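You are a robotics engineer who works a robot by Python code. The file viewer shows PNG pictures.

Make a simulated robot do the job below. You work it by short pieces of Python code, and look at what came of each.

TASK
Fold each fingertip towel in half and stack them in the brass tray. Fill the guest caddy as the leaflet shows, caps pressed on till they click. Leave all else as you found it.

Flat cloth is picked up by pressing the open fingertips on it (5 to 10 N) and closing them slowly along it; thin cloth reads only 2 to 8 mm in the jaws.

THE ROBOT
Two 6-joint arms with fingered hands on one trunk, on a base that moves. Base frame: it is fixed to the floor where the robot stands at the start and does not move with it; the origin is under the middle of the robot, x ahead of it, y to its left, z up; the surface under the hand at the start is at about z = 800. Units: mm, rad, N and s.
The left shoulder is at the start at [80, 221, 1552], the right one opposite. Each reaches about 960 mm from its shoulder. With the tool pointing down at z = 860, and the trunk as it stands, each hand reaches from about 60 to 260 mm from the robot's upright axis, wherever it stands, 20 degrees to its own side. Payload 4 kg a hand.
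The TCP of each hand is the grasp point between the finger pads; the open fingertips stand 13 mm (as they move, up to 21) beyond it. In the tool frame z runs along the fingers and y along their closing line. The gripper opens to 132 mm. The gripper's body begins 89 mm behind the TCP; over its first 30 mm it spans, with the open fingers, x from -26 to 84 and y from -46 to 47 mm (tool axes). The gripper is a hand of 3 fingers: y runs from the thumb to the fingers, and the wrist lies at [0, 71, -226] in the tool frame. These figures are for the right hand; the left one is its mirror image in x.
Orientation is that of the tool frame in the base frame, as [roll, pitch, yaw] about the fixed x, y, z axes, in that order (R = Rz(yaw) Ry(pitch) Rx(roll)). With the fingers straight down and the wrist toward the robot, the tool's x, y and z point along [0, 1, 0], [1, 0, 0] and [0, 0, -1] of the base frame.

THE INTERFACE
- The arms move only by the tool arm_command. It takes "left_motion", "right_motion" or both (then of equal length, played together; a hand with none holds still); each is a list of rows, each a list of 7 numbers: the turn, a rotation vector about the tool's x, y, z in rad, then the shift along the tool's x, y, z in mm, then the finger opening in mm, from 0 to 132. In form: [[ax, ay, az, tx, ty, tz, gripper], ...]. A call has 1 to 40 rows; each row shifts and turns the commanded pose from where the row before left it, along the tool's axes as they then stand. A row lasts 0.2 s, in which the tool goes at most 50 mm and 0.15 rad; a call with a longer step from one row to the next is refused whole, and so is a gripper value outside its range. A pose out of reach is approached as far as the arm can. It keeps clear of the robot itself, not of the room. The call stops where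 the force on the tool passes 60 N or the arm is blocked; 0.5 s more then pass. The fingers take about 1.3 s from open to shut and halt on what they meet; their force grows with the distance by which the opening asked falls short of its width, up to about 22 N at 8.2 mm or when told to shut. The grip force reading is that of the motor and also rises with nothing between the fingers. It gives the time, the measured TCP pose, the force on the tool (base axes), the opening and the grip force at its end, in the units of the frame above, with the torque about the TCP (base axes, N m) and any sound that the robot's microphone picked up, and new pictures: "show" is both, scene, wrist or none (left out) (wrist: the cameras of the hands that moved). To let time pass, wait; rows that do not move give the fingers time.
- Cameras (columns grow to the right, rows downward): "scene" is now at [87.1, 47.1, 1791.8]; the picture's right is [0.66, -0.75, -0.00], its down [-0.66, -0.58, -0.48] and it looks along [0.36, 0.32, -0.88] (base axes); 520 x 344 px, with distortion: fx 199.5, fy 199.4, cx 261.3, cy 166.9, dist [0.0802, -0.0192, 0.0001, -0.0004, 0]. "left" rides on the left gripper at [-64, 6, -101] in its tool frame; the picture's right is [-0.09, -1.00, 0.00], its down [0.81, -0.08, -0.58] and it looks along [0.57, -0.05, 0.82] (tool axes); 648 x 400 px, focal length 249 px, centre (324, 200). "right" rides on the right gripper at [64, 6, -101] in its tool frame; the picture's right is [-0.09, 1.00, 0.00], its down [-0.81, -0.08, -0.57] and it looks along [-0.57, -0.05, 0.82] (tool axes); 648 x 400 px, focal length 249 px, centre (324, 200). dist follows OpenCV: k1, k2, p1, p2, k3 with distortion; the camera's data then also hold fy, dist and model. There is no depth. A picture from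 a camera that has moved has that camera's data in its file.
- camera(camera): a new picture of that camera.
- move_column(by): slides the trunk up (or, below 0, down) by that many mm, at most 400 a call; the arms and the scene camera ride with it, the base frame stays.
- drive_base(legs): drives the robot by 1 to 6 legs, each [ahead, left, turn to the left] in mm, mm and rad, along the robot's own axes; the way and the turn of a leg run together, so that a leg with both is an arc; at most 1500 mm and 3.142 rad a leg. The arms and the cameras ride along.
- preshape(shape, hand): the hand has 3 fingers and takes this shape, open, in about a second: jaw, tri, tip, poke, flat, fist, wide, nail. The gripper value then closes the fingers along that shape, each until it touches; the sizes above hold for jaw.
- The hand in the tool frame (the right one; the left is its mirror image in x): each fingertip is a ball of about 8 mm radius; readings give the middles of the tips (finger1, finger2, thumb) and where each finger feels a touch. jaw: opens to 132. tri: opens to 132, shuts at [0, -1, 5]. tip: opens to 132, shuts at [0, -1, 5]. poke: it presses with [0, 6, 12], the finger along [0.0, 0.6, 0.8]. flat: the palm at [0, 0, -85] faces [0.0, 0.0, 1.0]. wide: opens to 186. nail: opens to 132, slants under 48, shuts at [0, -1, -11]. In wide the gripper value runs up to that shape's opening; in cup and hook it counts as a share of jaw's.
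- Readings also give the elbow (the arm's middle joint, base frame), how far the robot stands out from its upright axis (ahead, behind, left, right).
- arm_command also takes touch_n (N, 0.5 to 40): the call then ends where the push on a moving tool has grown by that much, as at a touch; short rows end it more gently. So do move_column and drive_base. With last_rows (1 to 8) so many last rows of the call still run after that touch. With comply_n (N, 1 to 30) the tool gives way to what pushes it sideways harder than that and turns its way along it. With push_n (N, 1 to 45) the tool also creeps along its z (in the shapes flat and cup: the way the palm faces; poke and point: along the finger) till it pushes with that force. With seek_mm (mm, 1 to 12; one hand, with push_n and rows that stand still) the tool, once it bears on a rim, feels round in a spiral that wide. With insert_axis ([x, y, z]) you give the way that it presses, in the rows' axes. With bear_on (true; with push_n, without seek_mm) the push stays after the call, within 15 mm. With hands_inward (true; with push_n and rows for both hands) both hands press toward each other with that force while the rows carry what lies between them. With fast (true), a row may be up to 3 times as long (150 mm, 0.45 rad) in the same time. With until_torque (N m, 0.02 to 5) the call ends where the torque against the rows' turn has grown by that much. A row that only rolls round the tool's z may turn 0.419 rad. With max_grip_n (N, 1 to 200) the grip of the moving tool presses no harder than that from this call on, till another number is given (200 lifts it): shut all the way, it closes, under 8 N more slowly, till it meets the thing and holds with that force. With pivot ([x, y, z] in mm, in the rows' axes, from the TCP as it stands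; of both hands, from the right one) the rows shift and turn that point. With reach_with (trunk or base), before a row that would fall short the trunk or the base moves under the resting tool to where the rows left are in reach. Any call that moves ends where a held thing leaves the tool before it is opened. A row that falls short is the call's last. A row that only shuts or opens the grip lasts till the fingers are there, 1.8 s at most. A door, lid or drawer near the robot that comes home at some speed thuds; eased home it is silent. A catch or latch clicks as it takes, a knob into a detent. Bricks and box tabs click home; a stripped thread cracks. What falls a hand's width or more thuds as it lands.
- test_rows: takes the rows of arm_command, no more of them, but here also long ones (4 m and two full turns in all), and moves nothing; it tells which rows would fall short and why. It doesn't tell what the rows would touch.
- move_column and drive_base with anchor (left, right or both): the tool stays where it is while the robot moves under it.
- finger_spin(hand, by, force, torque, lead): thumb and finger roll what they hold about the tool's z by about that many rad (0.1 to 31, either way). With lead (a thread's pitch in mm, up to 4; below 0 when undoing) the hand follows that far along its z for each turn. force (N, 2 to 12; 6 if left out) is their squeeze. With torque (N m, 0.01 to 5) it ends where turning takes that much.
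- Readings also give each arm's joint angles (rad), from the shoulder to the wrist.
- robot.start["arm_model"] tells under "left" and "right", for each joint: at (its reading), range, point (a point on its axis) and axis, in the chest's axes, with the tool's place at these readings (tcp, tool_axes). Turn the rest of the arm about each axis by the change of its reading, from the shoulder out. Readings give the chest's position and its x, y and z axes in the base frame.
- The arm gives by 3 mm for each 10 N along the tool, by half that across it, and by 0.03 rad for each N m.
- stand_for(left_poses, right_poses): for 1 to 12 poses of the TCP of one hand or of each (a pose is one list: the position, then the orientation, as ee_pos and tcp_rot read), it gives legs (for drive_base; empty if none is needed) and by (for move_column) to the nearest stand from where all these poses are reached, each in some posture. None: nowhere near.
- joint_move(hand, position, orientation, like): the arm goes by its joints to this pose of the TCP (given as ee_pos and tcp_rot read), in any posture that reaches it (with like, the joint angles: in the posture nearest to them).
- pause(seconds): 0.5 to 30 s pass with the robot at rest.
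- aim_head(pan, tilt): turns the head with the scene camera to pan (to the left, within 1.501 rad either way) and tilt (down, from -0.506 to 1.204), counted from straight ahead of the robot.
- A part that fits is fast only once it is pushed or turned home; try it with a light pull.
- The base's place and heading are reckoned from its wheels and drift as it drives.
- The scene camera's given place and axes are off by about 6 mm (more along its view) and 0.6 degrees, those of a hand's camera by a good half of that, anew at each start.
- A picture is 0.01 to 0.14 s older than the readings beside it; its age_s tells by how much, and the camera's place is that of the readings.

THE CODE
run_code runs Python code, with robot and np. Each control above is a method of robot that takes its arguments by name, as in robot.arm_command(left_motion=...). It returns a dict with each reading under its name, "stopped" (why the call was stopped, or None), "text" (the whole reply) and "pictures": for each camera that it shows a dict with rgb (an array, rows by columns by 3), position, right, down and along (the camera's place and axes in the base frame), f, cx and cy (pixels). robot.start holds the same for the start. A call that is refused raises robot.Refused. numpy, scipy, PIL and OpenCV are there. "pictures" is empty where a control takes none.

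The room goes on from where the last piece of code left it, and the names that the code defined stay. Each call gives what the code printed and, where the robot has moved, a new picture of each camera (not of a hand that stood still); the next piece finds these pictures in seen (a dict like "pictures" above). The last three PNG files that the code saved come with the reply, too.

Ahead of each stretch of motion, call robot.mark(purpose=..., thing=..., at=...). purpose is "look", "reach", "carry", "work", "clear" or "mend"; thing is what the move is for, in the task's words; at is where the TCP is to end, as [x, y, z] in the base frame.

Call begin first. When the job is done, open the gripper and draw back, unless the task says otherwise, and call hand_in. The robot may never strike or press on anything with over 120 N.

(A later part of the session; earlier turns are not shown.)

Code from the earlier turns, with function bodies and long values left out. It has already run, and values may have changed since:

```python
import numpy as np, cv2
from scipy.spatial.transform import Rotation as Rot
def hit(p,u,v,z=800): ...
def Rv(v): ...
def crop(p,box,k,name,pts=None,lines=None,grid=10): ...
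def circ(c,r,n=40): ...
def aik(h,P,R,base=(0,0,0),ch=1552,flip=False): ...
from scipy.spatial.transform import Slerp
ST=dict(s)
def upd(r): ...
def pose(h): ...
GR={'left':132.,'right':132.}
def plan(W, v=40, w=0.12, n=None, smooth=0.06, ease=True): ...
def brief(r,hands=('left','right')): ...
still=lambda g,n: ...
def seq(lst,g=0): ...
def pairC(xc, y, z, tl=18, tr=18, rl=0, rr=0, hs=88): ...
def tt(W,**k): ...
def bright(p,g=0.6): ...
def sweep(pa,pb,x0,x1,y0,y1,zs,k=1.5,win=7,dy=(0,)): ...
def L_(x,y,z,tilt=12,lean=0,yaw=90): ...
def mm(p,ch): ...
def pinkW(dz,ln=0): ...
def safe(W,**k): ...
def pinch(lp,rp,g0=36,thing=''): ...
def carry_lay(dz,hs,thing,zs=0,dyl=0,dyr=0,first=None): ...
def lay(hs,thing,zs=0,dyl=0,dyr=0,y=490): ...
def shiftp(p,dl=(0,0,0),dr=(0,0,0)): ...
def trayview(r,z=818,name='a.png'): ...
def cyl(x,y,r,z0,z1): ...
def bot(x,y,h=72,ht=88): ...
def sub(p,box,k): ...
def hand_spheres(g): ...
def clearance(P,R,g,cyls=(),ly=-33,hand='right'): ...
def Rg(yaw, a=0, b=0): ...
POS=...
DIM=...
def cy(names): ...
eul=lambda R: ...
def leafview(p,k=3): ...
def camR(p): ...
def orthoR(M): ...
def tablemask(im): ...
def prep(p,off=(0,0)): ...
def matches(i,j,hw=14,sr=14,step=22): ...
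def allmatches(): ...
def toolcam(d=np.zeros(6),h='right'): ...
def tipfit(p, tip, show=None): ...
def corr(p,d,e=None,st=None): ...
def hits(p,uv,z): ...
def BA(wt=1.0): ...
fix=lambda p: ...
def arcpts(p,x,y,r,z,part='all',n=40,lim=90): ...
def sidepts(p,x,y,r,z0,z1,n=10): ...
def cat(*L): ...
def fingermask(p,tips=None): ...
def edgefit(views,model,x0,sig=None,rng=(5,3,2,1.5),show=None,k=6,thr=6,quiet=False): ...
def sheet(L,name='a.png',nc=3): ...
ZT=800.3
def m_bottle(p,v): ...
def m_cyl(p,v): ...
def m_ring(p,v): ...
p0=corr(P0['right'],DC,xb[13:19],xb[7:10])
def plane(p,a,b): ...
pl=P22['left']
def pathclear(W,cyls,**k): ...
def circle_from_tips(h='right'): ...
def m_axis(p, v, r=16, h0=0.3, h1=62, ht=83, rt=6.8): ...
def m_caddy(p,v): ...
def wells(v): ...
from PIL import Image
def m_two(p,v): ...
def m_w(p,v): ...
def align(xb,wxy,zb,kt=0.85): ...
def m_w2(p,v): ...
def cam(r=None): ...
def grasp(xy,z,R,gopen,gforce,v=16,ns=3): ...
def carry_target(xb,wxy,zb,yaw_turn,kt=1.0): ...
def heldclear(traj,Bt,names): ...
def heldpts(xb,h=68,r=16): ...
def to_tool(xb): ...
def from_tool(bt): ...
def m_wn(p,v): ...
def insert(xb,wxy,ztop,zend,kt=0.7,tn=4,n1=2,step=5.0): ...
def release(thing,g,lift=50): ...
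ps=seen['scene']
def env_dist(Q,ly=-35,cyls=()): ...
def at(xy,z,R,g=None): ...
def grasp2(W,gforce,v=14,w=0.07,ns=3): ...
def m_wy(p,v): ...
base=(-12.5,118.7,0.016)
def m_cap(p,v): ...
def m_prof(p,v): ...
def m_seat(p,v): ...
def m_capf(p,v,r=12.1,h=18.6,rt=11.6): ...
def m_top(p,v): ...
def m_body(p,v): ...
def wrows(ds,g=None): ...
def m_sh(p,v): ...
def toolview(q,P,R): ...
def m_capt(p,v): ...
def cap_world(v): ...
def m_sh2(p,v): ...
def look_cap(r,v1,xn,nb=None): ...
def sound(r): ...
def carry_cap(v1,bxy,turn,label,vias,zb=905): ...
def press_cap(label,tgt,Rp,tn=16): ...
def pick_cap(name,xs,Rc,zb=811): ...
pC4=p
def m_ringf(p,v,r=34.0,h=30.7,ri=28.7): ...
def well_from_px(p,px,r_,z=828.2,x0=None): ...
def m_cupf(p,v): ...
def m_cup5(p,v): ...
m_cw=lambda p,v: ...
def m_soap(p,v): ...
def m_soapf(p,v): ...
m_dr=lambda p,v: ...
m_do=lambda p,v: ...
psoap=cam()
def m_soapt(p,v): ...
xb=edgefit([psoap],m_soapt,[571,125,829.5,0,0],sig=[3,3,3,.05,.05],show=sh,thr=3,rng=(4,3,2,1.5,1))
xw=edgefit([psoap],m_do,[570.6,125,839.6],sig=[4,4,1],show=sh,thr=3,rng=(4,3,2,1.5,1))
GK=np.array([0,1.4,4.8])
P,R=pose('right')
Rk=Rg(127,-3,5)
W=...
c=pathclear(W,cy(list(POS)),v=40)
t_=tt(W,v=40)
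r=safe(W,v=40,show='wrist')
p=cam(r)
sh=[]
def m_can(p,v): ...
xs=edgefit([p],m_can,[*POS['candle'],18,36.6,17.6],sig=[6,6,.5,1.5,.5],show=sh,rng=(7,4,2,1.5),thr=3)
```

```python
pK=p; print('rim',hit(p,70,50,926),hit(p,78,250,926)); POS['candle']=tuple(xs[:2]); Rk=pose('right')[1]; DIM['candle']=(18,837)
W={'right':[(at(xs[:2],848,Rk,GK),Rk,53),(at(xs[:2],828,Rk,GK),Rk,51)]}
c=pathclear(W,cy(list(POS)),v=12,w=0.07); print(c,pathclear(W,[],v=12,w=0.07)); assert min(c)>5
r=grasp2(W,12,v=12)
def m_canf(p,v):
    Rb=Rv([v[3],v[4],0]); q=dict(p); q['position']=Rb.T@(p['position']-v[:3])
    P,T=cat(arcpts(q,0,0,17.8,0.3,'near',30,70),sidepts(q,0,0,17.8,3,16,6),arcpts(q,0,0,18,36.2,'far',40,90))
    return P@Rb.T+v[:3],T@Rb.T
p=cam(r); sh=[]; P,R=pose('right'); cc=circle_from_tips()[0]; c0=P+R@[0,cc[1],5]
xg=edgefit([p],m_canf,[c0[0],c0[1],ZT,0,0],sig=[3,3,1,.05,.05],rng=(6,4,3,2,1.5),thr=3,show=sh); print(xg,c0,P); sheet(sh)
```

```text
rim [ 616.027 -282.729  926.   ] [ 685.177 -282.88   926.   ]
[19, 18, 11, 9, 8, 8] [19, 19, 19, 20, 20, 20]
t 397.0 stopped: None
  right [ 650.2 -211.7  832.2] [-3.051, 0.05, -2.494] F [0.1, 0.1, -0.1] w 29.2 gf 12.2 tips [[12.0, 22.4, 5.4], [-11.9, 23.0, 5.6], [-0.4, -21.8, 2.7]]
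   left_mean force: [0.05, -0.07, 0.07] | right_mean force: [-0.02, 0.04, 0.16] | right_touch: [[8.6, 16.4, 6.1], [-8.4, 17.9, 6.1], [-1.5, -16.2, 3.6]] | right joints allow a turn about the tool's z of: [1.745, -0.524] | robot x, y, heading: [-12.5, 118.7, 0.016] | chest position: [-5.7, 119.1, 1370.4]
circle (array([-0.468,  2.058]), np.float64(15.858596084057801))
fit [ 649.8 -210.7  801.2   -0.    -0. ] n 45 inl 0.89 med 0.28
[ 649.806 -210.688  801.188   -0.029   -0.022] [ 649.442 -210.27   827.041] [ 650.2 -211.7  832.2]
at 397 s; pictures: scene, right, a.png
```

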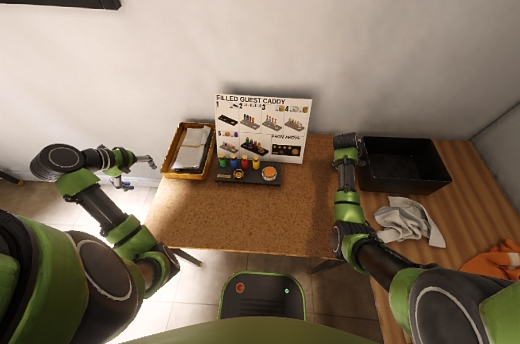

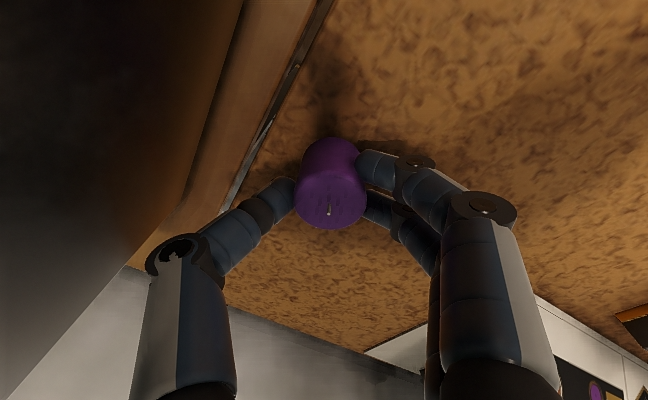

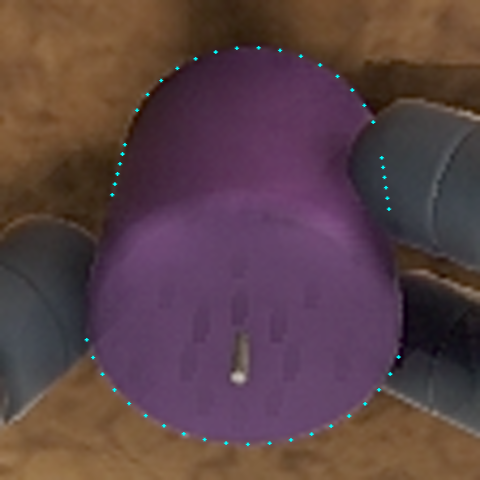

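```python
POS.pop('candle'); bt=to_tool(xg); P,R=pose('right')
P1,R1=carry_target(xg,(552.7,265.8),860,-8,kt=0.6)
Rm=Slerp([0,1],Rot.from_matrix([R,R1]))([0.3,0.8]).as_matrix()
W={'right':[(P+[-4,8,36],R,0),(np.array([585,-50,903]),Rm[0],0),(np.array([533,140,912]),Rm[1],0),(P1+[-9,-22,12],R1,0),(P1,R1,0)]}
rows,traj=plan(W,v=42)
c1_=[round(clearance(P_,R_,32,cy(list(POS)),-30)) for P_,R_,g in traj['right']]; c2_=heldclear(traj,heldpts(xg,h=24,r=18),list(POS)); print(c1_,c2_)
Pl=P1-[0,0,32]; print('low',clearance(Pl,R1,46,cy(['green','blue','red','yellow','dish']),-30),tt({'right':W['right']+[(Pl,R1,0)]},v=42))
assert min(c1_)>12 and min(c2_)>3
robot.mark(purpose='carry',thing='purple candle',at=[553.,265.,860.])
r=safe(W,v=42,show='wrist')
p=cam(r); sh=[]; print(from_tool(bt))
xb=edgefit([p],m_canf,from_tool(bt),sig=[3,3,1,.05,.05],show=sh,thr=3,rng=(4,3,2,1.5,1)); print(xb)
sheet(sh); crop(bright(p),(265,90,395,240),6,'b.png',pts=list(circ([552.7,265.8,845],22,25)))
```

```text
[23, 37, 70, 95, 90, 95, 80, 51, 40, 42, 45, 39, 31, 23, 18] [53, 67, 100, 92, 79, 81, 87, 51, 22, 14, 16, 29, 20, 8, 4]
low 14.273602793700693 ['every row is in reach']
t 400.4 stopped: None
  right [552.5 262.6 889.8] [-3.076, 0.05, -2.63] F [0.4, 0.0, 0.1] w 28.9 gf 12.1 tips [[12.0, 22.4, 5.4], [-11.9, 23.0, 5.6], [-0.4, -21.8, 2.7]]
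   right_touch: [[9.1, 16.3, 5.2], [-9.5, 16.8, 5.8], [-1.1, -15.9, 2.5]] | right joints allow a turn about the tool's z of: [0.349, -1.571] | robot x, y, heading: [-12.5, 118.7, 0.016] | chest position: [-5.1, 119.5, 1370.2]
[551.866 264.331 858.824  -0.01   -0.005]
fit [551.9 263.9 859.3  -0.   -0. ] n 46 inl 0.91 med 0.22
[551.929 263.887 859.253  -0.014  -0.   ]
at 400 s; pictures: scene, right, a.png, b.png
```

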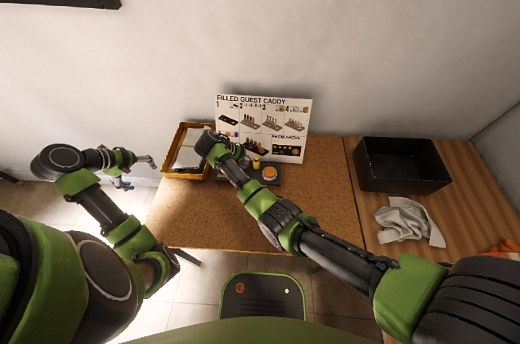

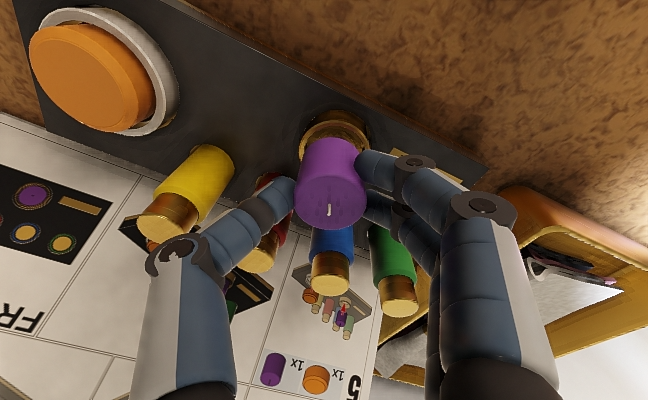

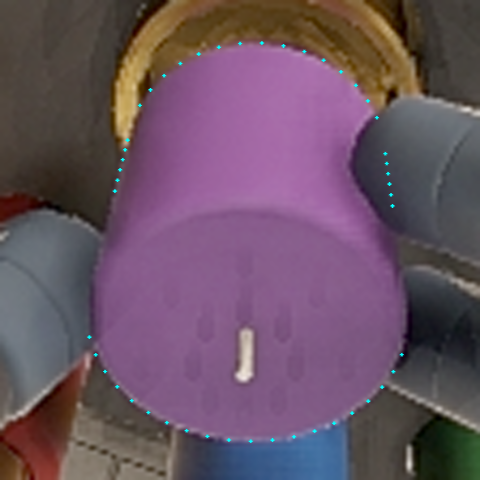

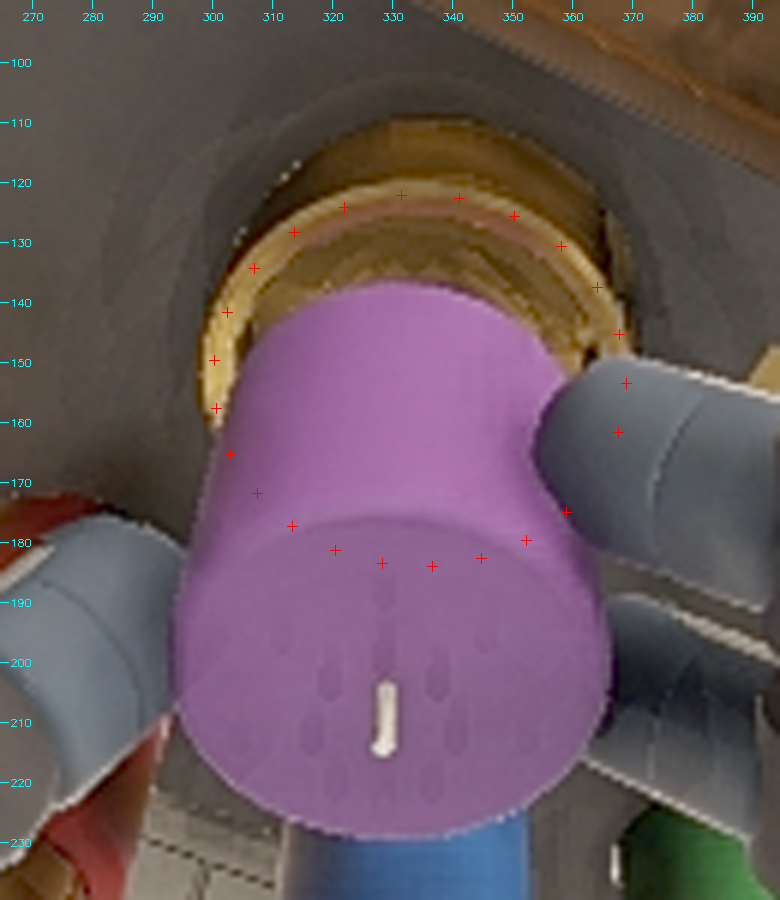

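```python
sh=[]
m_cr=lambda p,v:cat(arcpts(p,v[0],v[1],22.9,v[2]-1,'near',60,85),arcpts(p,v[0],v[1],19.6,v[2],'near',40,65))
xw=edgefit([p],m_cr,[552.3,265.3,845],sig=[4,4,.7],show=sh,thr=3,rng=(2,1.5,1)); print(xw,xw[:3]-xb[:3])
bt=to_tool(xb); d=xw[:2]-xb[:2]; assert np.linalg.norm(d)<4
r=upd(robot.arm_command(right_motion=wrows([[d[0]/2-0.3,d[1]/2,-4.5]]*2),show='wrist'))
p=cam(r)
xb=edgefit([p],m_canf,from_tool(bt),sig=[3,3,1,.05,.05],show=sh,thr=3,rng=(3,2,1.5,1)); print(xb)
xw=edgefit([p],m_cr,[*xw[:2],845],sig=[4,4,.7],show=sh,thr=3,rng=(3,2,1.5,1)); print(xw,xw[:3]-xb[:3]); sheet(sh)
crop(bright(p),(280,100,385,180),9,'b.png')
```

```text
fit [552.5 265.5 845.2] n 50 inl 0.98 med 0.23
[552.524 265.479 845.212] [  0.595   1.592 -14.04 ]
fit [553.6 265.8 849.6  -0.   -0. ] n 47 inl 0.96 med 0.23
[553.575 265.813 849.589  -0.014  -0.012]
fit [553.  264.  844.9] n 50 inl 0.92 med 0.25
[552.983 263.998 844.934] [-0.592 -1.816 -4.655]
at 402 s; pictures: scene, right, a.png, b.png
```

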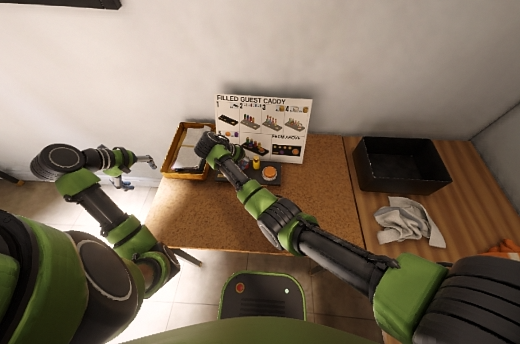

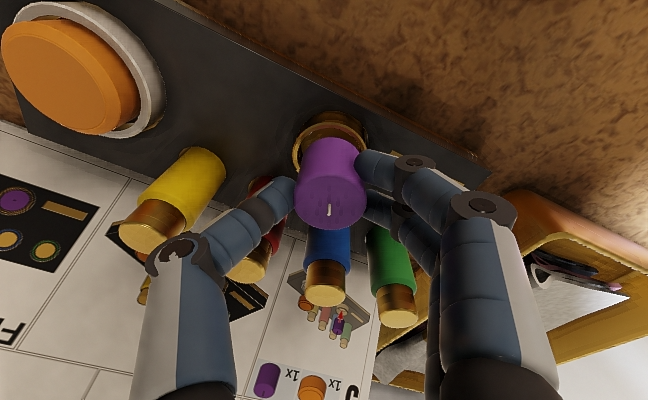

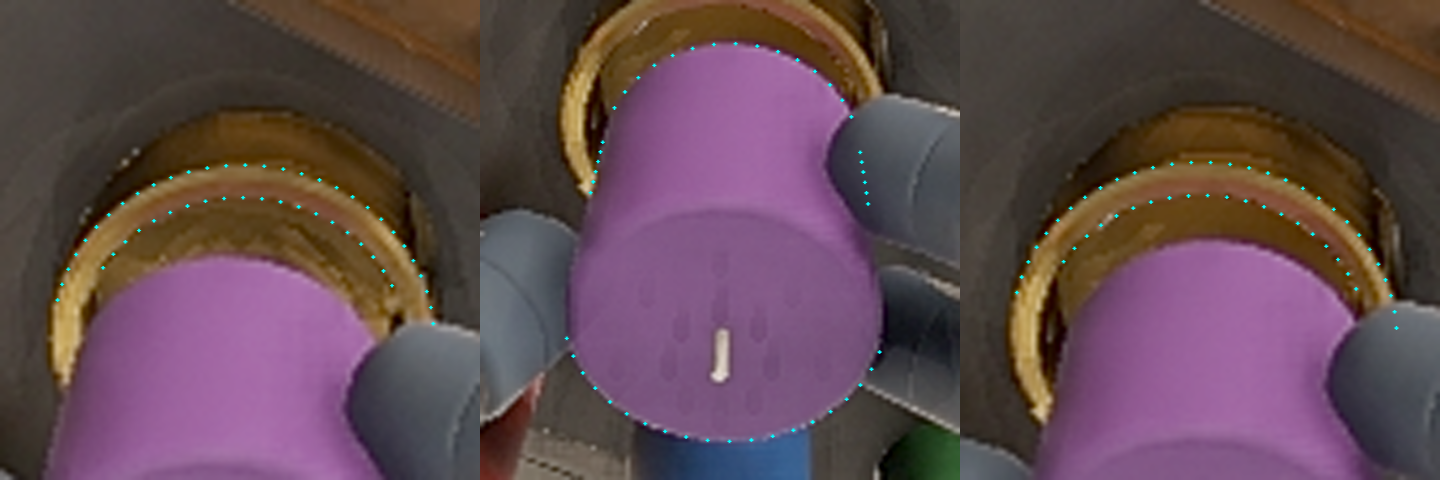

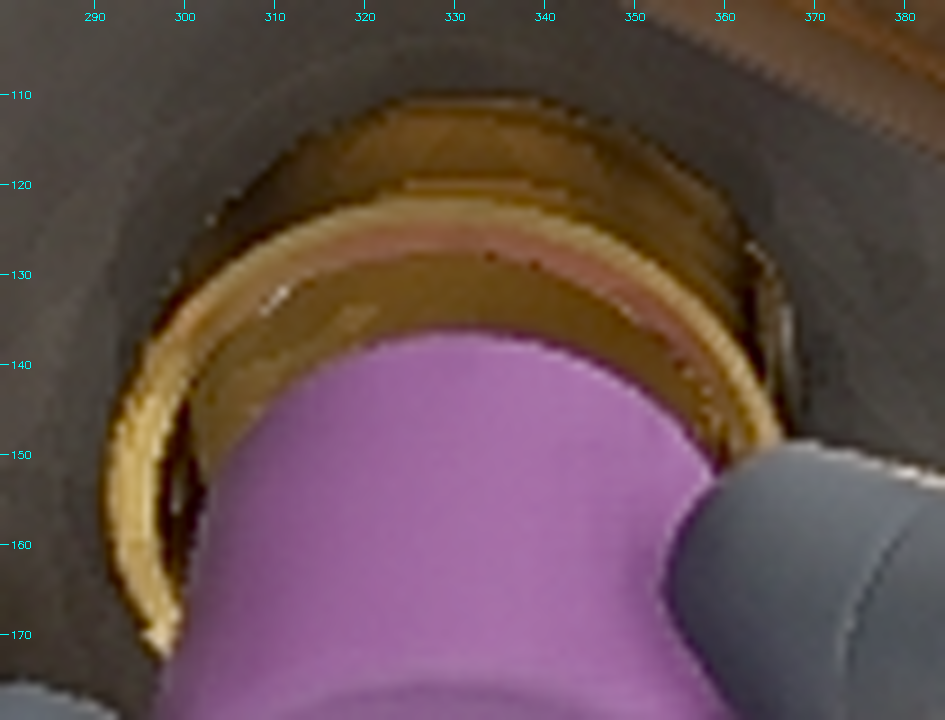

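```python
z0=pose('right')[0][2]
r=upd(robot.arm_command(right_motion=wrows([[-0.6,-1.4,-1.2]]+[[0,0,-3.2]]*8),touch_n=3.5,show='wrist')); brief(r,['right'])
print('down',z0-pose('right')[0][2]); p=cam(r); sh=[]
xb=edgefit([p],m_canf,from_tool(bt),sig=[3,3,.5,.02,.02],show=sh,thr=3,rng=(2,1.5,1)); print(xb)
sh.append(cv2.resize(crop(bright(p),(270,115,390,235),4,None),(480,480))); sheet(sh)
```

```text
t 404.1 stopped: stopped in row 9 (right hand): the force on the tool changed by as much as was asked; the commanded pose now lies on the row's line, as far along as the tool got
  right [552.1 264.9 859. ] [-3.076, 0.05, -2.63] F [0.4, -0.3, 0.2] w 29.5 gf 12.7 tips [[12.9, 21.6, 5.3], [-11.4, 22.0, 5.2], [0.1, -23.4, 4.1]]
   right_touch: [[9.2, 17.2, 6.8], [-8.8, 17.2, 5.5], [-0.3, -16.2, 2.9]] | right joints allow a turn about the tool's z of: [1.745, -1.571] | robot x, y, heading: [-12.5, 118.7, 0.016] | chest position: [-5.2, 119.3, 1370.2] | stopped in row 9 (right hand): the force on the tool changed by as much as was asked; the commanded pose now lies on the row's line, as far along as the tool got
down 21.100000000000023
fit [552.7 266.3 828.1  -0.   -0. ] n 41 inl 0.9 med 0.25
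[552.672 266.323 828.113  -0.029  -0.022]
at 404 s; pictures: scene, right, a.png
```

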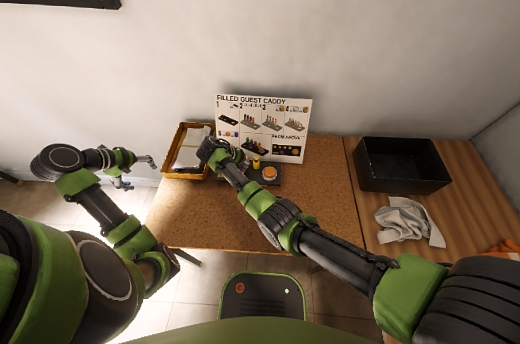

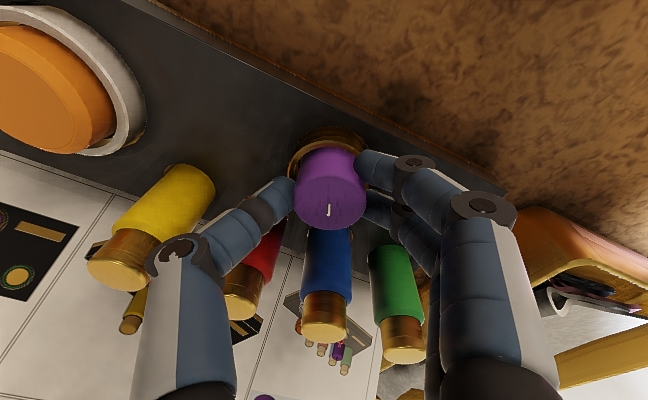

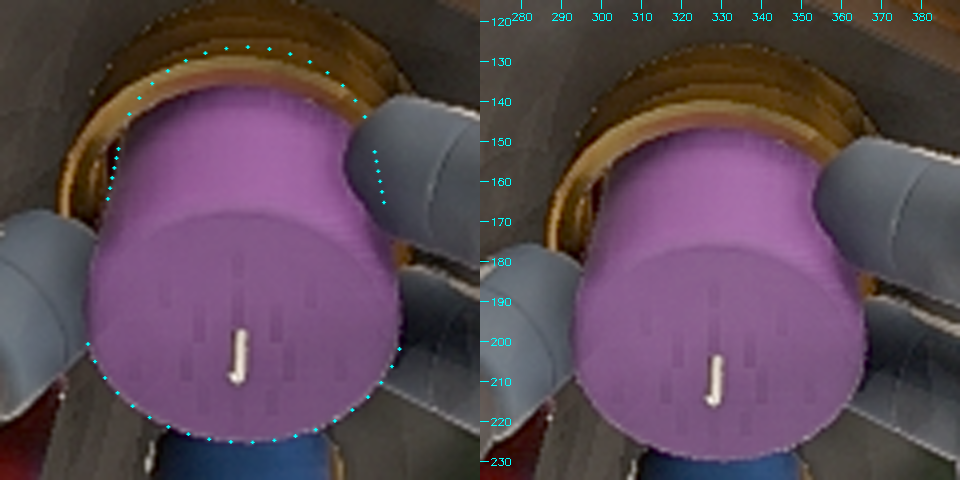

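```python
P,R=pose('right'); Re=Rg(118,-5,0); Pe=np.array([470,150,1000.])
GR['right']=46; DIM['cup']=(18,872)
W={'right':[(P+[-2,1,42],R,46),(np.array([520,235,950]),R,60),(Pe,Re,80)]}
c=pathclear(W,cy(list(POS)),v=32); t_=tt(W,v=32); print(c,t_); GR['right']=0
assert min(c[2:])>12 and t_==['every row is in reach']
release('purple candle',46,42); pk2=cam()
robot.mark(purpose='clear',thing='guest caddy',at=[470.,150.,1000.])
r=safe(W,v=32,show='both'); print(sound(r))
pF=cam(r); Image.fromarray(cv2.resize(pF['rgb'],None,fx=2,fy=2,interpolation=cv2.INTER_CUBIC)).save('a.png')
ps=r['pictures']['scene']; crop(ps,(150,85,460,250),5,'b.png',grid=0)
pl=robot.camera(camera='left')['pictures']['left']; Image.fromarray(cv2.resize(pl['rgb'],None,fx=2,fy=2,interpolation=cv2.INTER_CUBIC)).save('c.png')
```

```text
[5, 10, 32, 55, 75, 97, 122, 135, 140] ['right hand would fall short: row 5, 6, 7, 8 (row 5: joint 5 at its end (1 is at the shoulder); short by 15.0 mm and 0.0 rad; the last pose is in reach with the trunk moved by 100.0 mm; with reach_with the robot looks for a place from which the rows are in reach)']
Traceback (most recent call last):
  File "code193", line 5, in <module>
    assert min(c[2:])>12 and t_==['every row is in reach']
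           ^^^^^^^^^^^^^^^^^^^^^^^^^^^^^^^^^^^^^^^^^^^^^^^
AssertionError
at 404 s; pictures: scene
```

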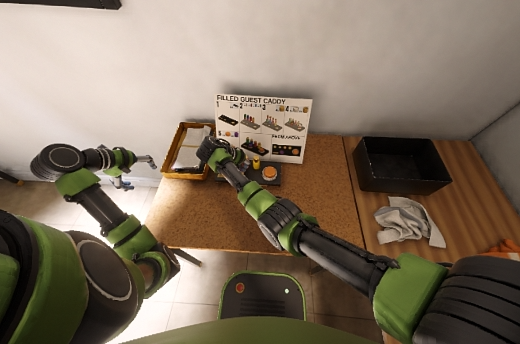

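```python
P,R=pose('right'); GR['right']=46; ok=None
for Pe,Re,Pm,Rm in [([490,110,975],Rg(128,-10,10),[530,220,935],Rg(123,-6,7)),([490,90,965],Rg(135,-10,10),[530,210,930],Rg(127,-6,7)),([480,60,950],Rg(135,-10,15),[530,200,925],Rg(128,-8,9))]:
    W={'right':[(P+[-2,1,40],R,46),(np.array(Pm,float),Rm,60),(np.array(Pe,float),Re,80)]}
    c=pathclear(W,cy(list(POS)),v=32); t_=tt(W,v=32); print(c,t_)
    if min(c[2:])>12 and t_==['every row is in reach']: ok=W; break
GR['right']=0; assert ok
release('purple candle',46,40); pk2=cam()
robot.mark(purpose='clear',thing='guest caddy',at=[float(a) for a in Pe])
r=safe(W,v=32,show='both'); print(sound(r))
pF=cam(r); Image.fromarray(cv2.resize(pF['rgb'],None,fx=2,fy=2,interpolation=cv2.INTER_CUBIC)).save('a.png')
ps=r['pictures']['scene']; crop(ps,(150,85,460,250),5,'b.png',grid=0)
pl=robot.camera(camera='left')['pictures']['left']; Image.fromarray(cv2.resize(pl['rgb'],None,fx=2,fy=2,interpolation=cv2.INTER_CUBIC)).save('c.png')
```

```text
[5, 8, 23, 38, 52, 71, 94, 107, 118, 121] ['every row is in reach']
released; F [0.4, -0.2, -0.2] w 45.2 []
t 407.8 stopped: None
  right [489.2 109.2 977.3] [-2.967, 0.176, -2.481] F [-0.3, 0.0, -0.5] w 79.2 gf 0.1 tips [[11.4, 46.7, 5.8], [-11.6, 47.1, 5.7], [-0.1, -48.3, 3.8]]
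   right joints allow a turn about the tool's z of: [0.175, -1.222] | robot x, y, heading: [-12.5, 118.7, 0.016] | chest position: [-6.5, 120.2, 1371.3]
[]
at 408 s; pictures: scene, right, a.png, b.png, c.png
```

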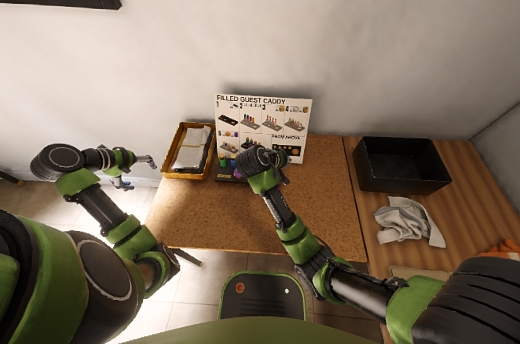

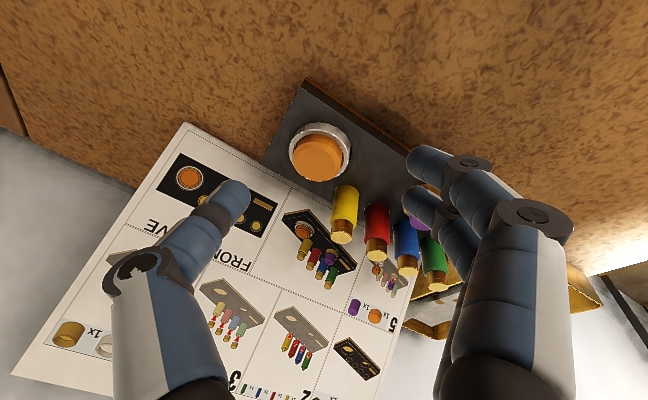

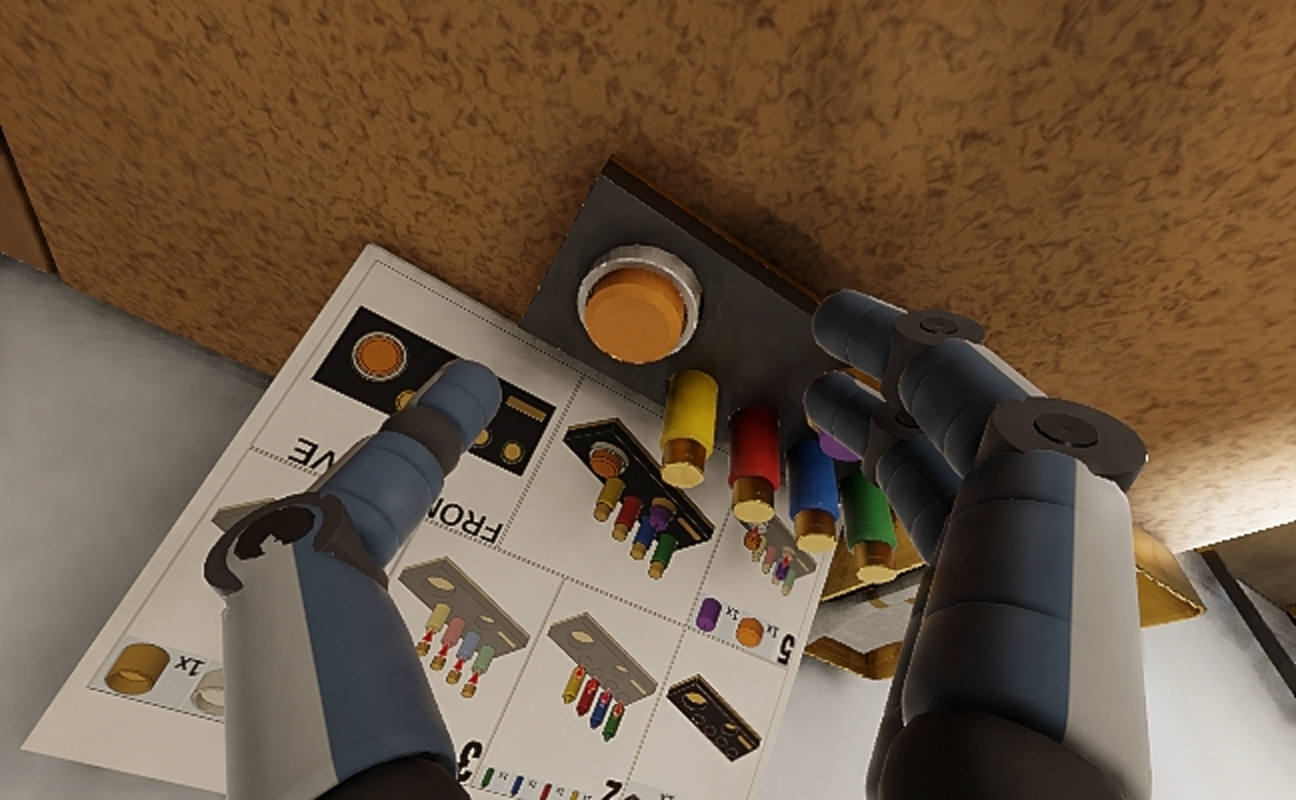

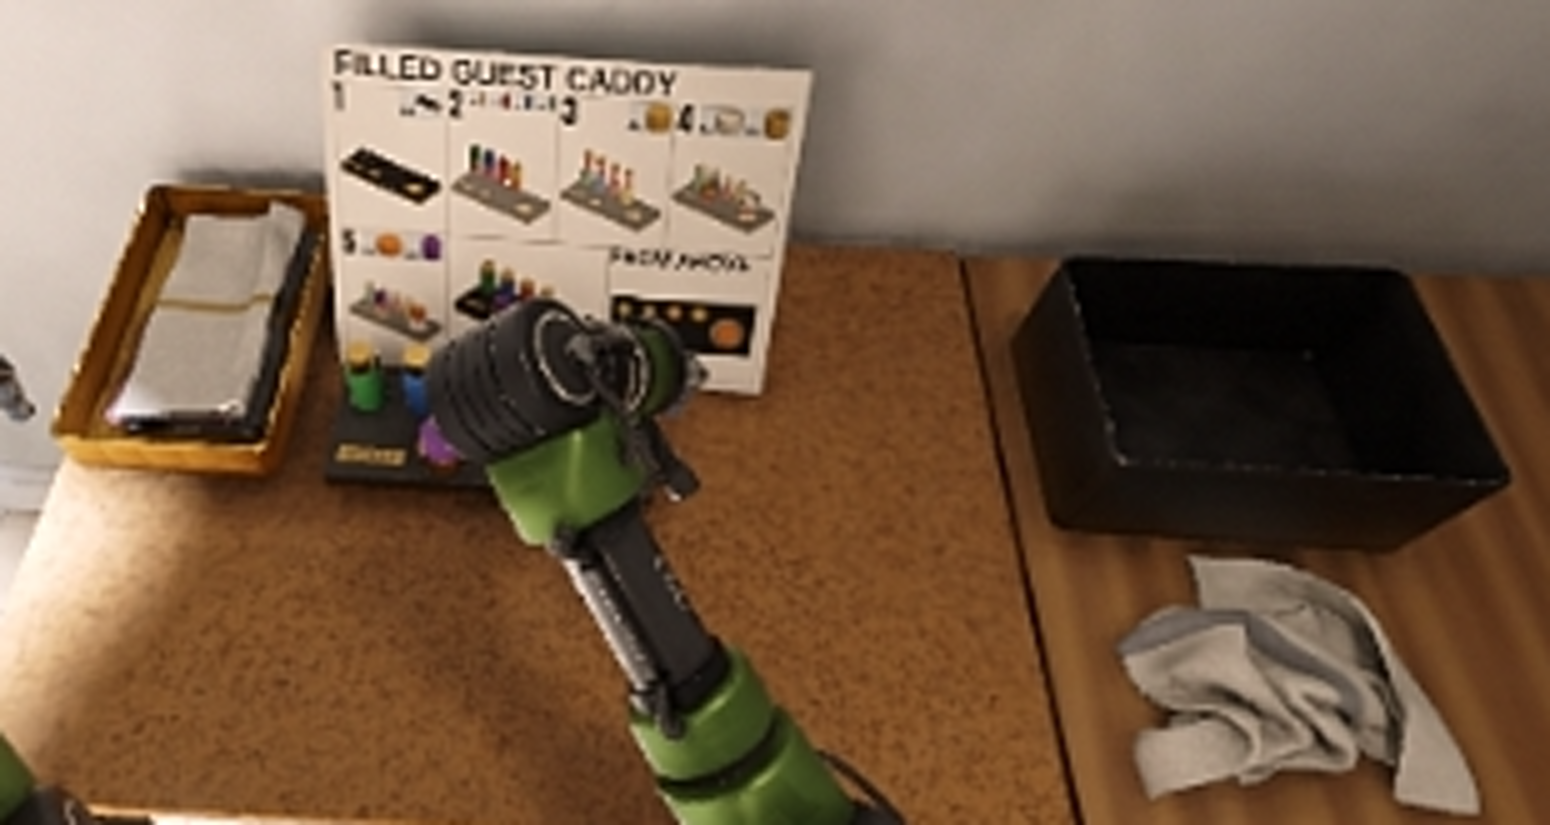

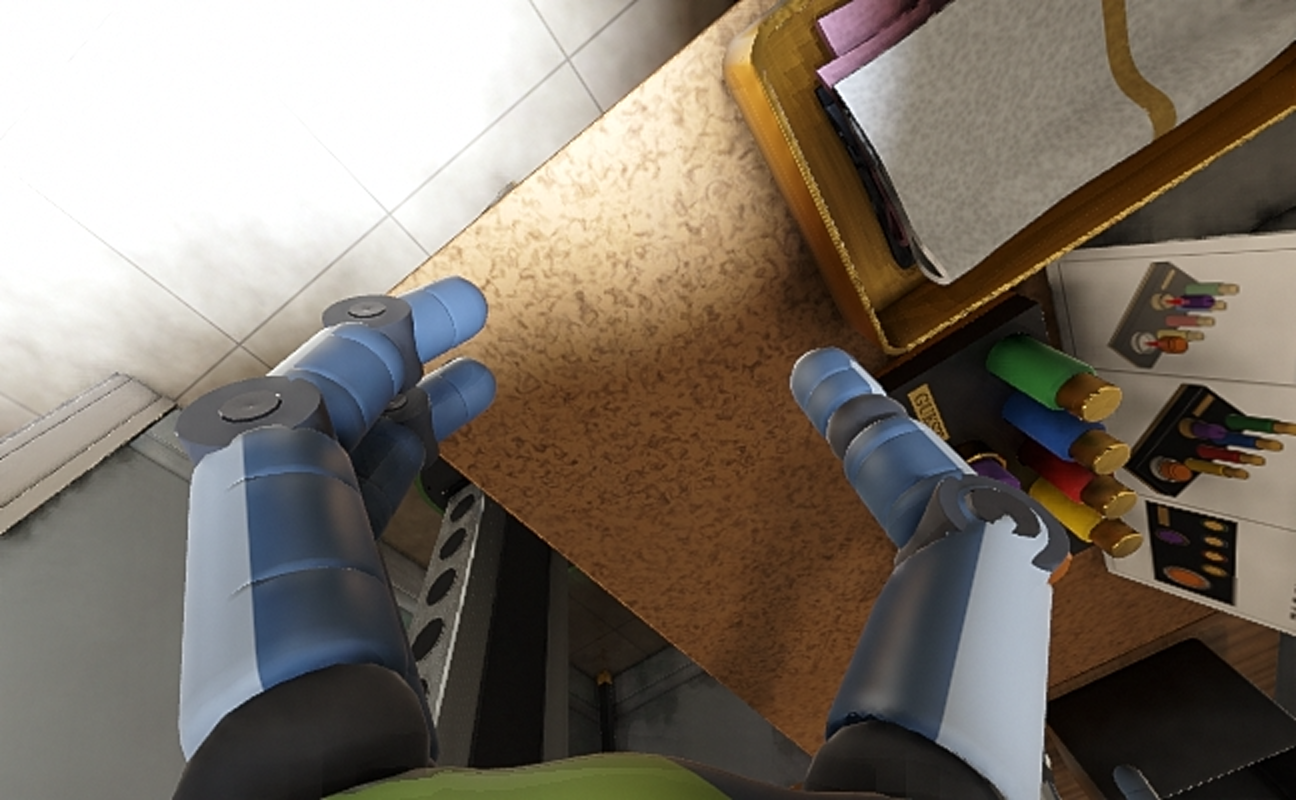

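```python
sh=[]
def m_ct(p,v):
    Rb=Rv([v[3],v[4],0]); q=dict(p); q['position']=Rb.T@(p['position']-v[:3])
    P,T=cat(sidepts(q,0,0,17.8,20,33,6),arcpts(q,0,0,18,36.2,'all',48)); return P@Rb.T+v[:3],T@Rb.T
x=edgefit([pk2],m_ct,[552.7,266,828.3,0,0],sig=[3,3,2,.05,.05],show=sh,thr=2,rng=(4,3,2,1.5)); print(x)
sh.append(cv2.resize(crop(bright(pk2),(265,110,395,240),4,None),(480,480)))
sh.append(cv2.resize(crop(pF,(280,110,470,300),3,None,grid=0),(480,480))); sheet(sh)
print(ST['left_width'],ST['right_width'],ST['left_ee_pos'],ST['right_ee_pos'])
```

```text
fit [552.6 266.1 827.9  -0.   -0. ] n 55 inl 0.87 med 0.31
[552.57  266.06  827.938  -0.007  -0.014]
80.2 79.2 [430.2, 578.2, 999.5] [489.2, 109.2, 977.3]
at 408 s; pictures: a.png
```

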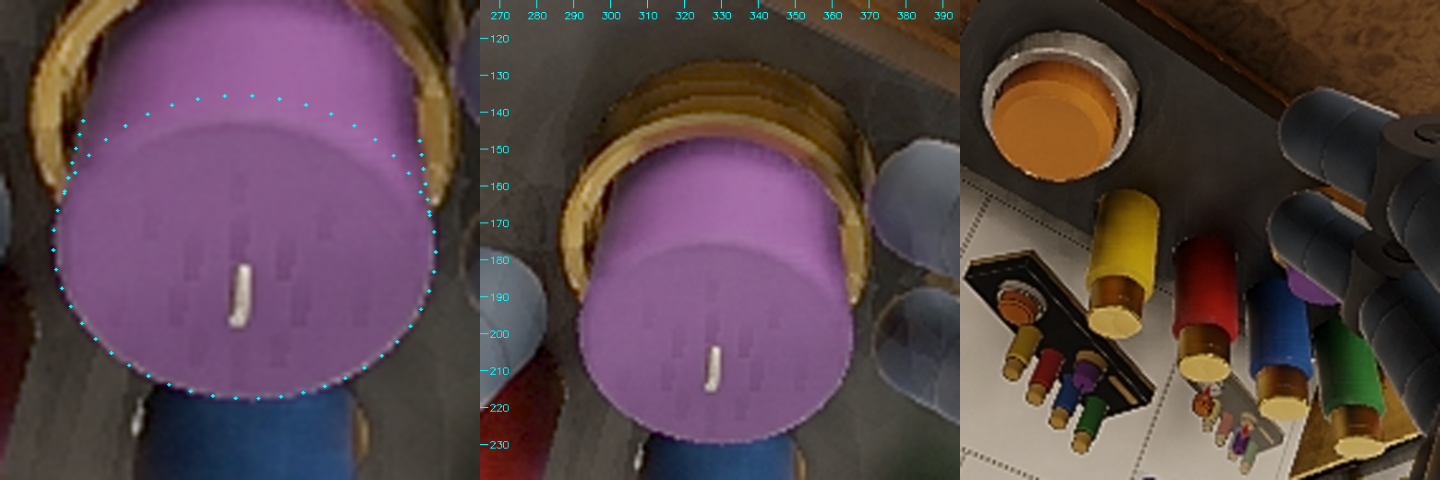

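Request:
hand_in()

```text
Handed in.
```

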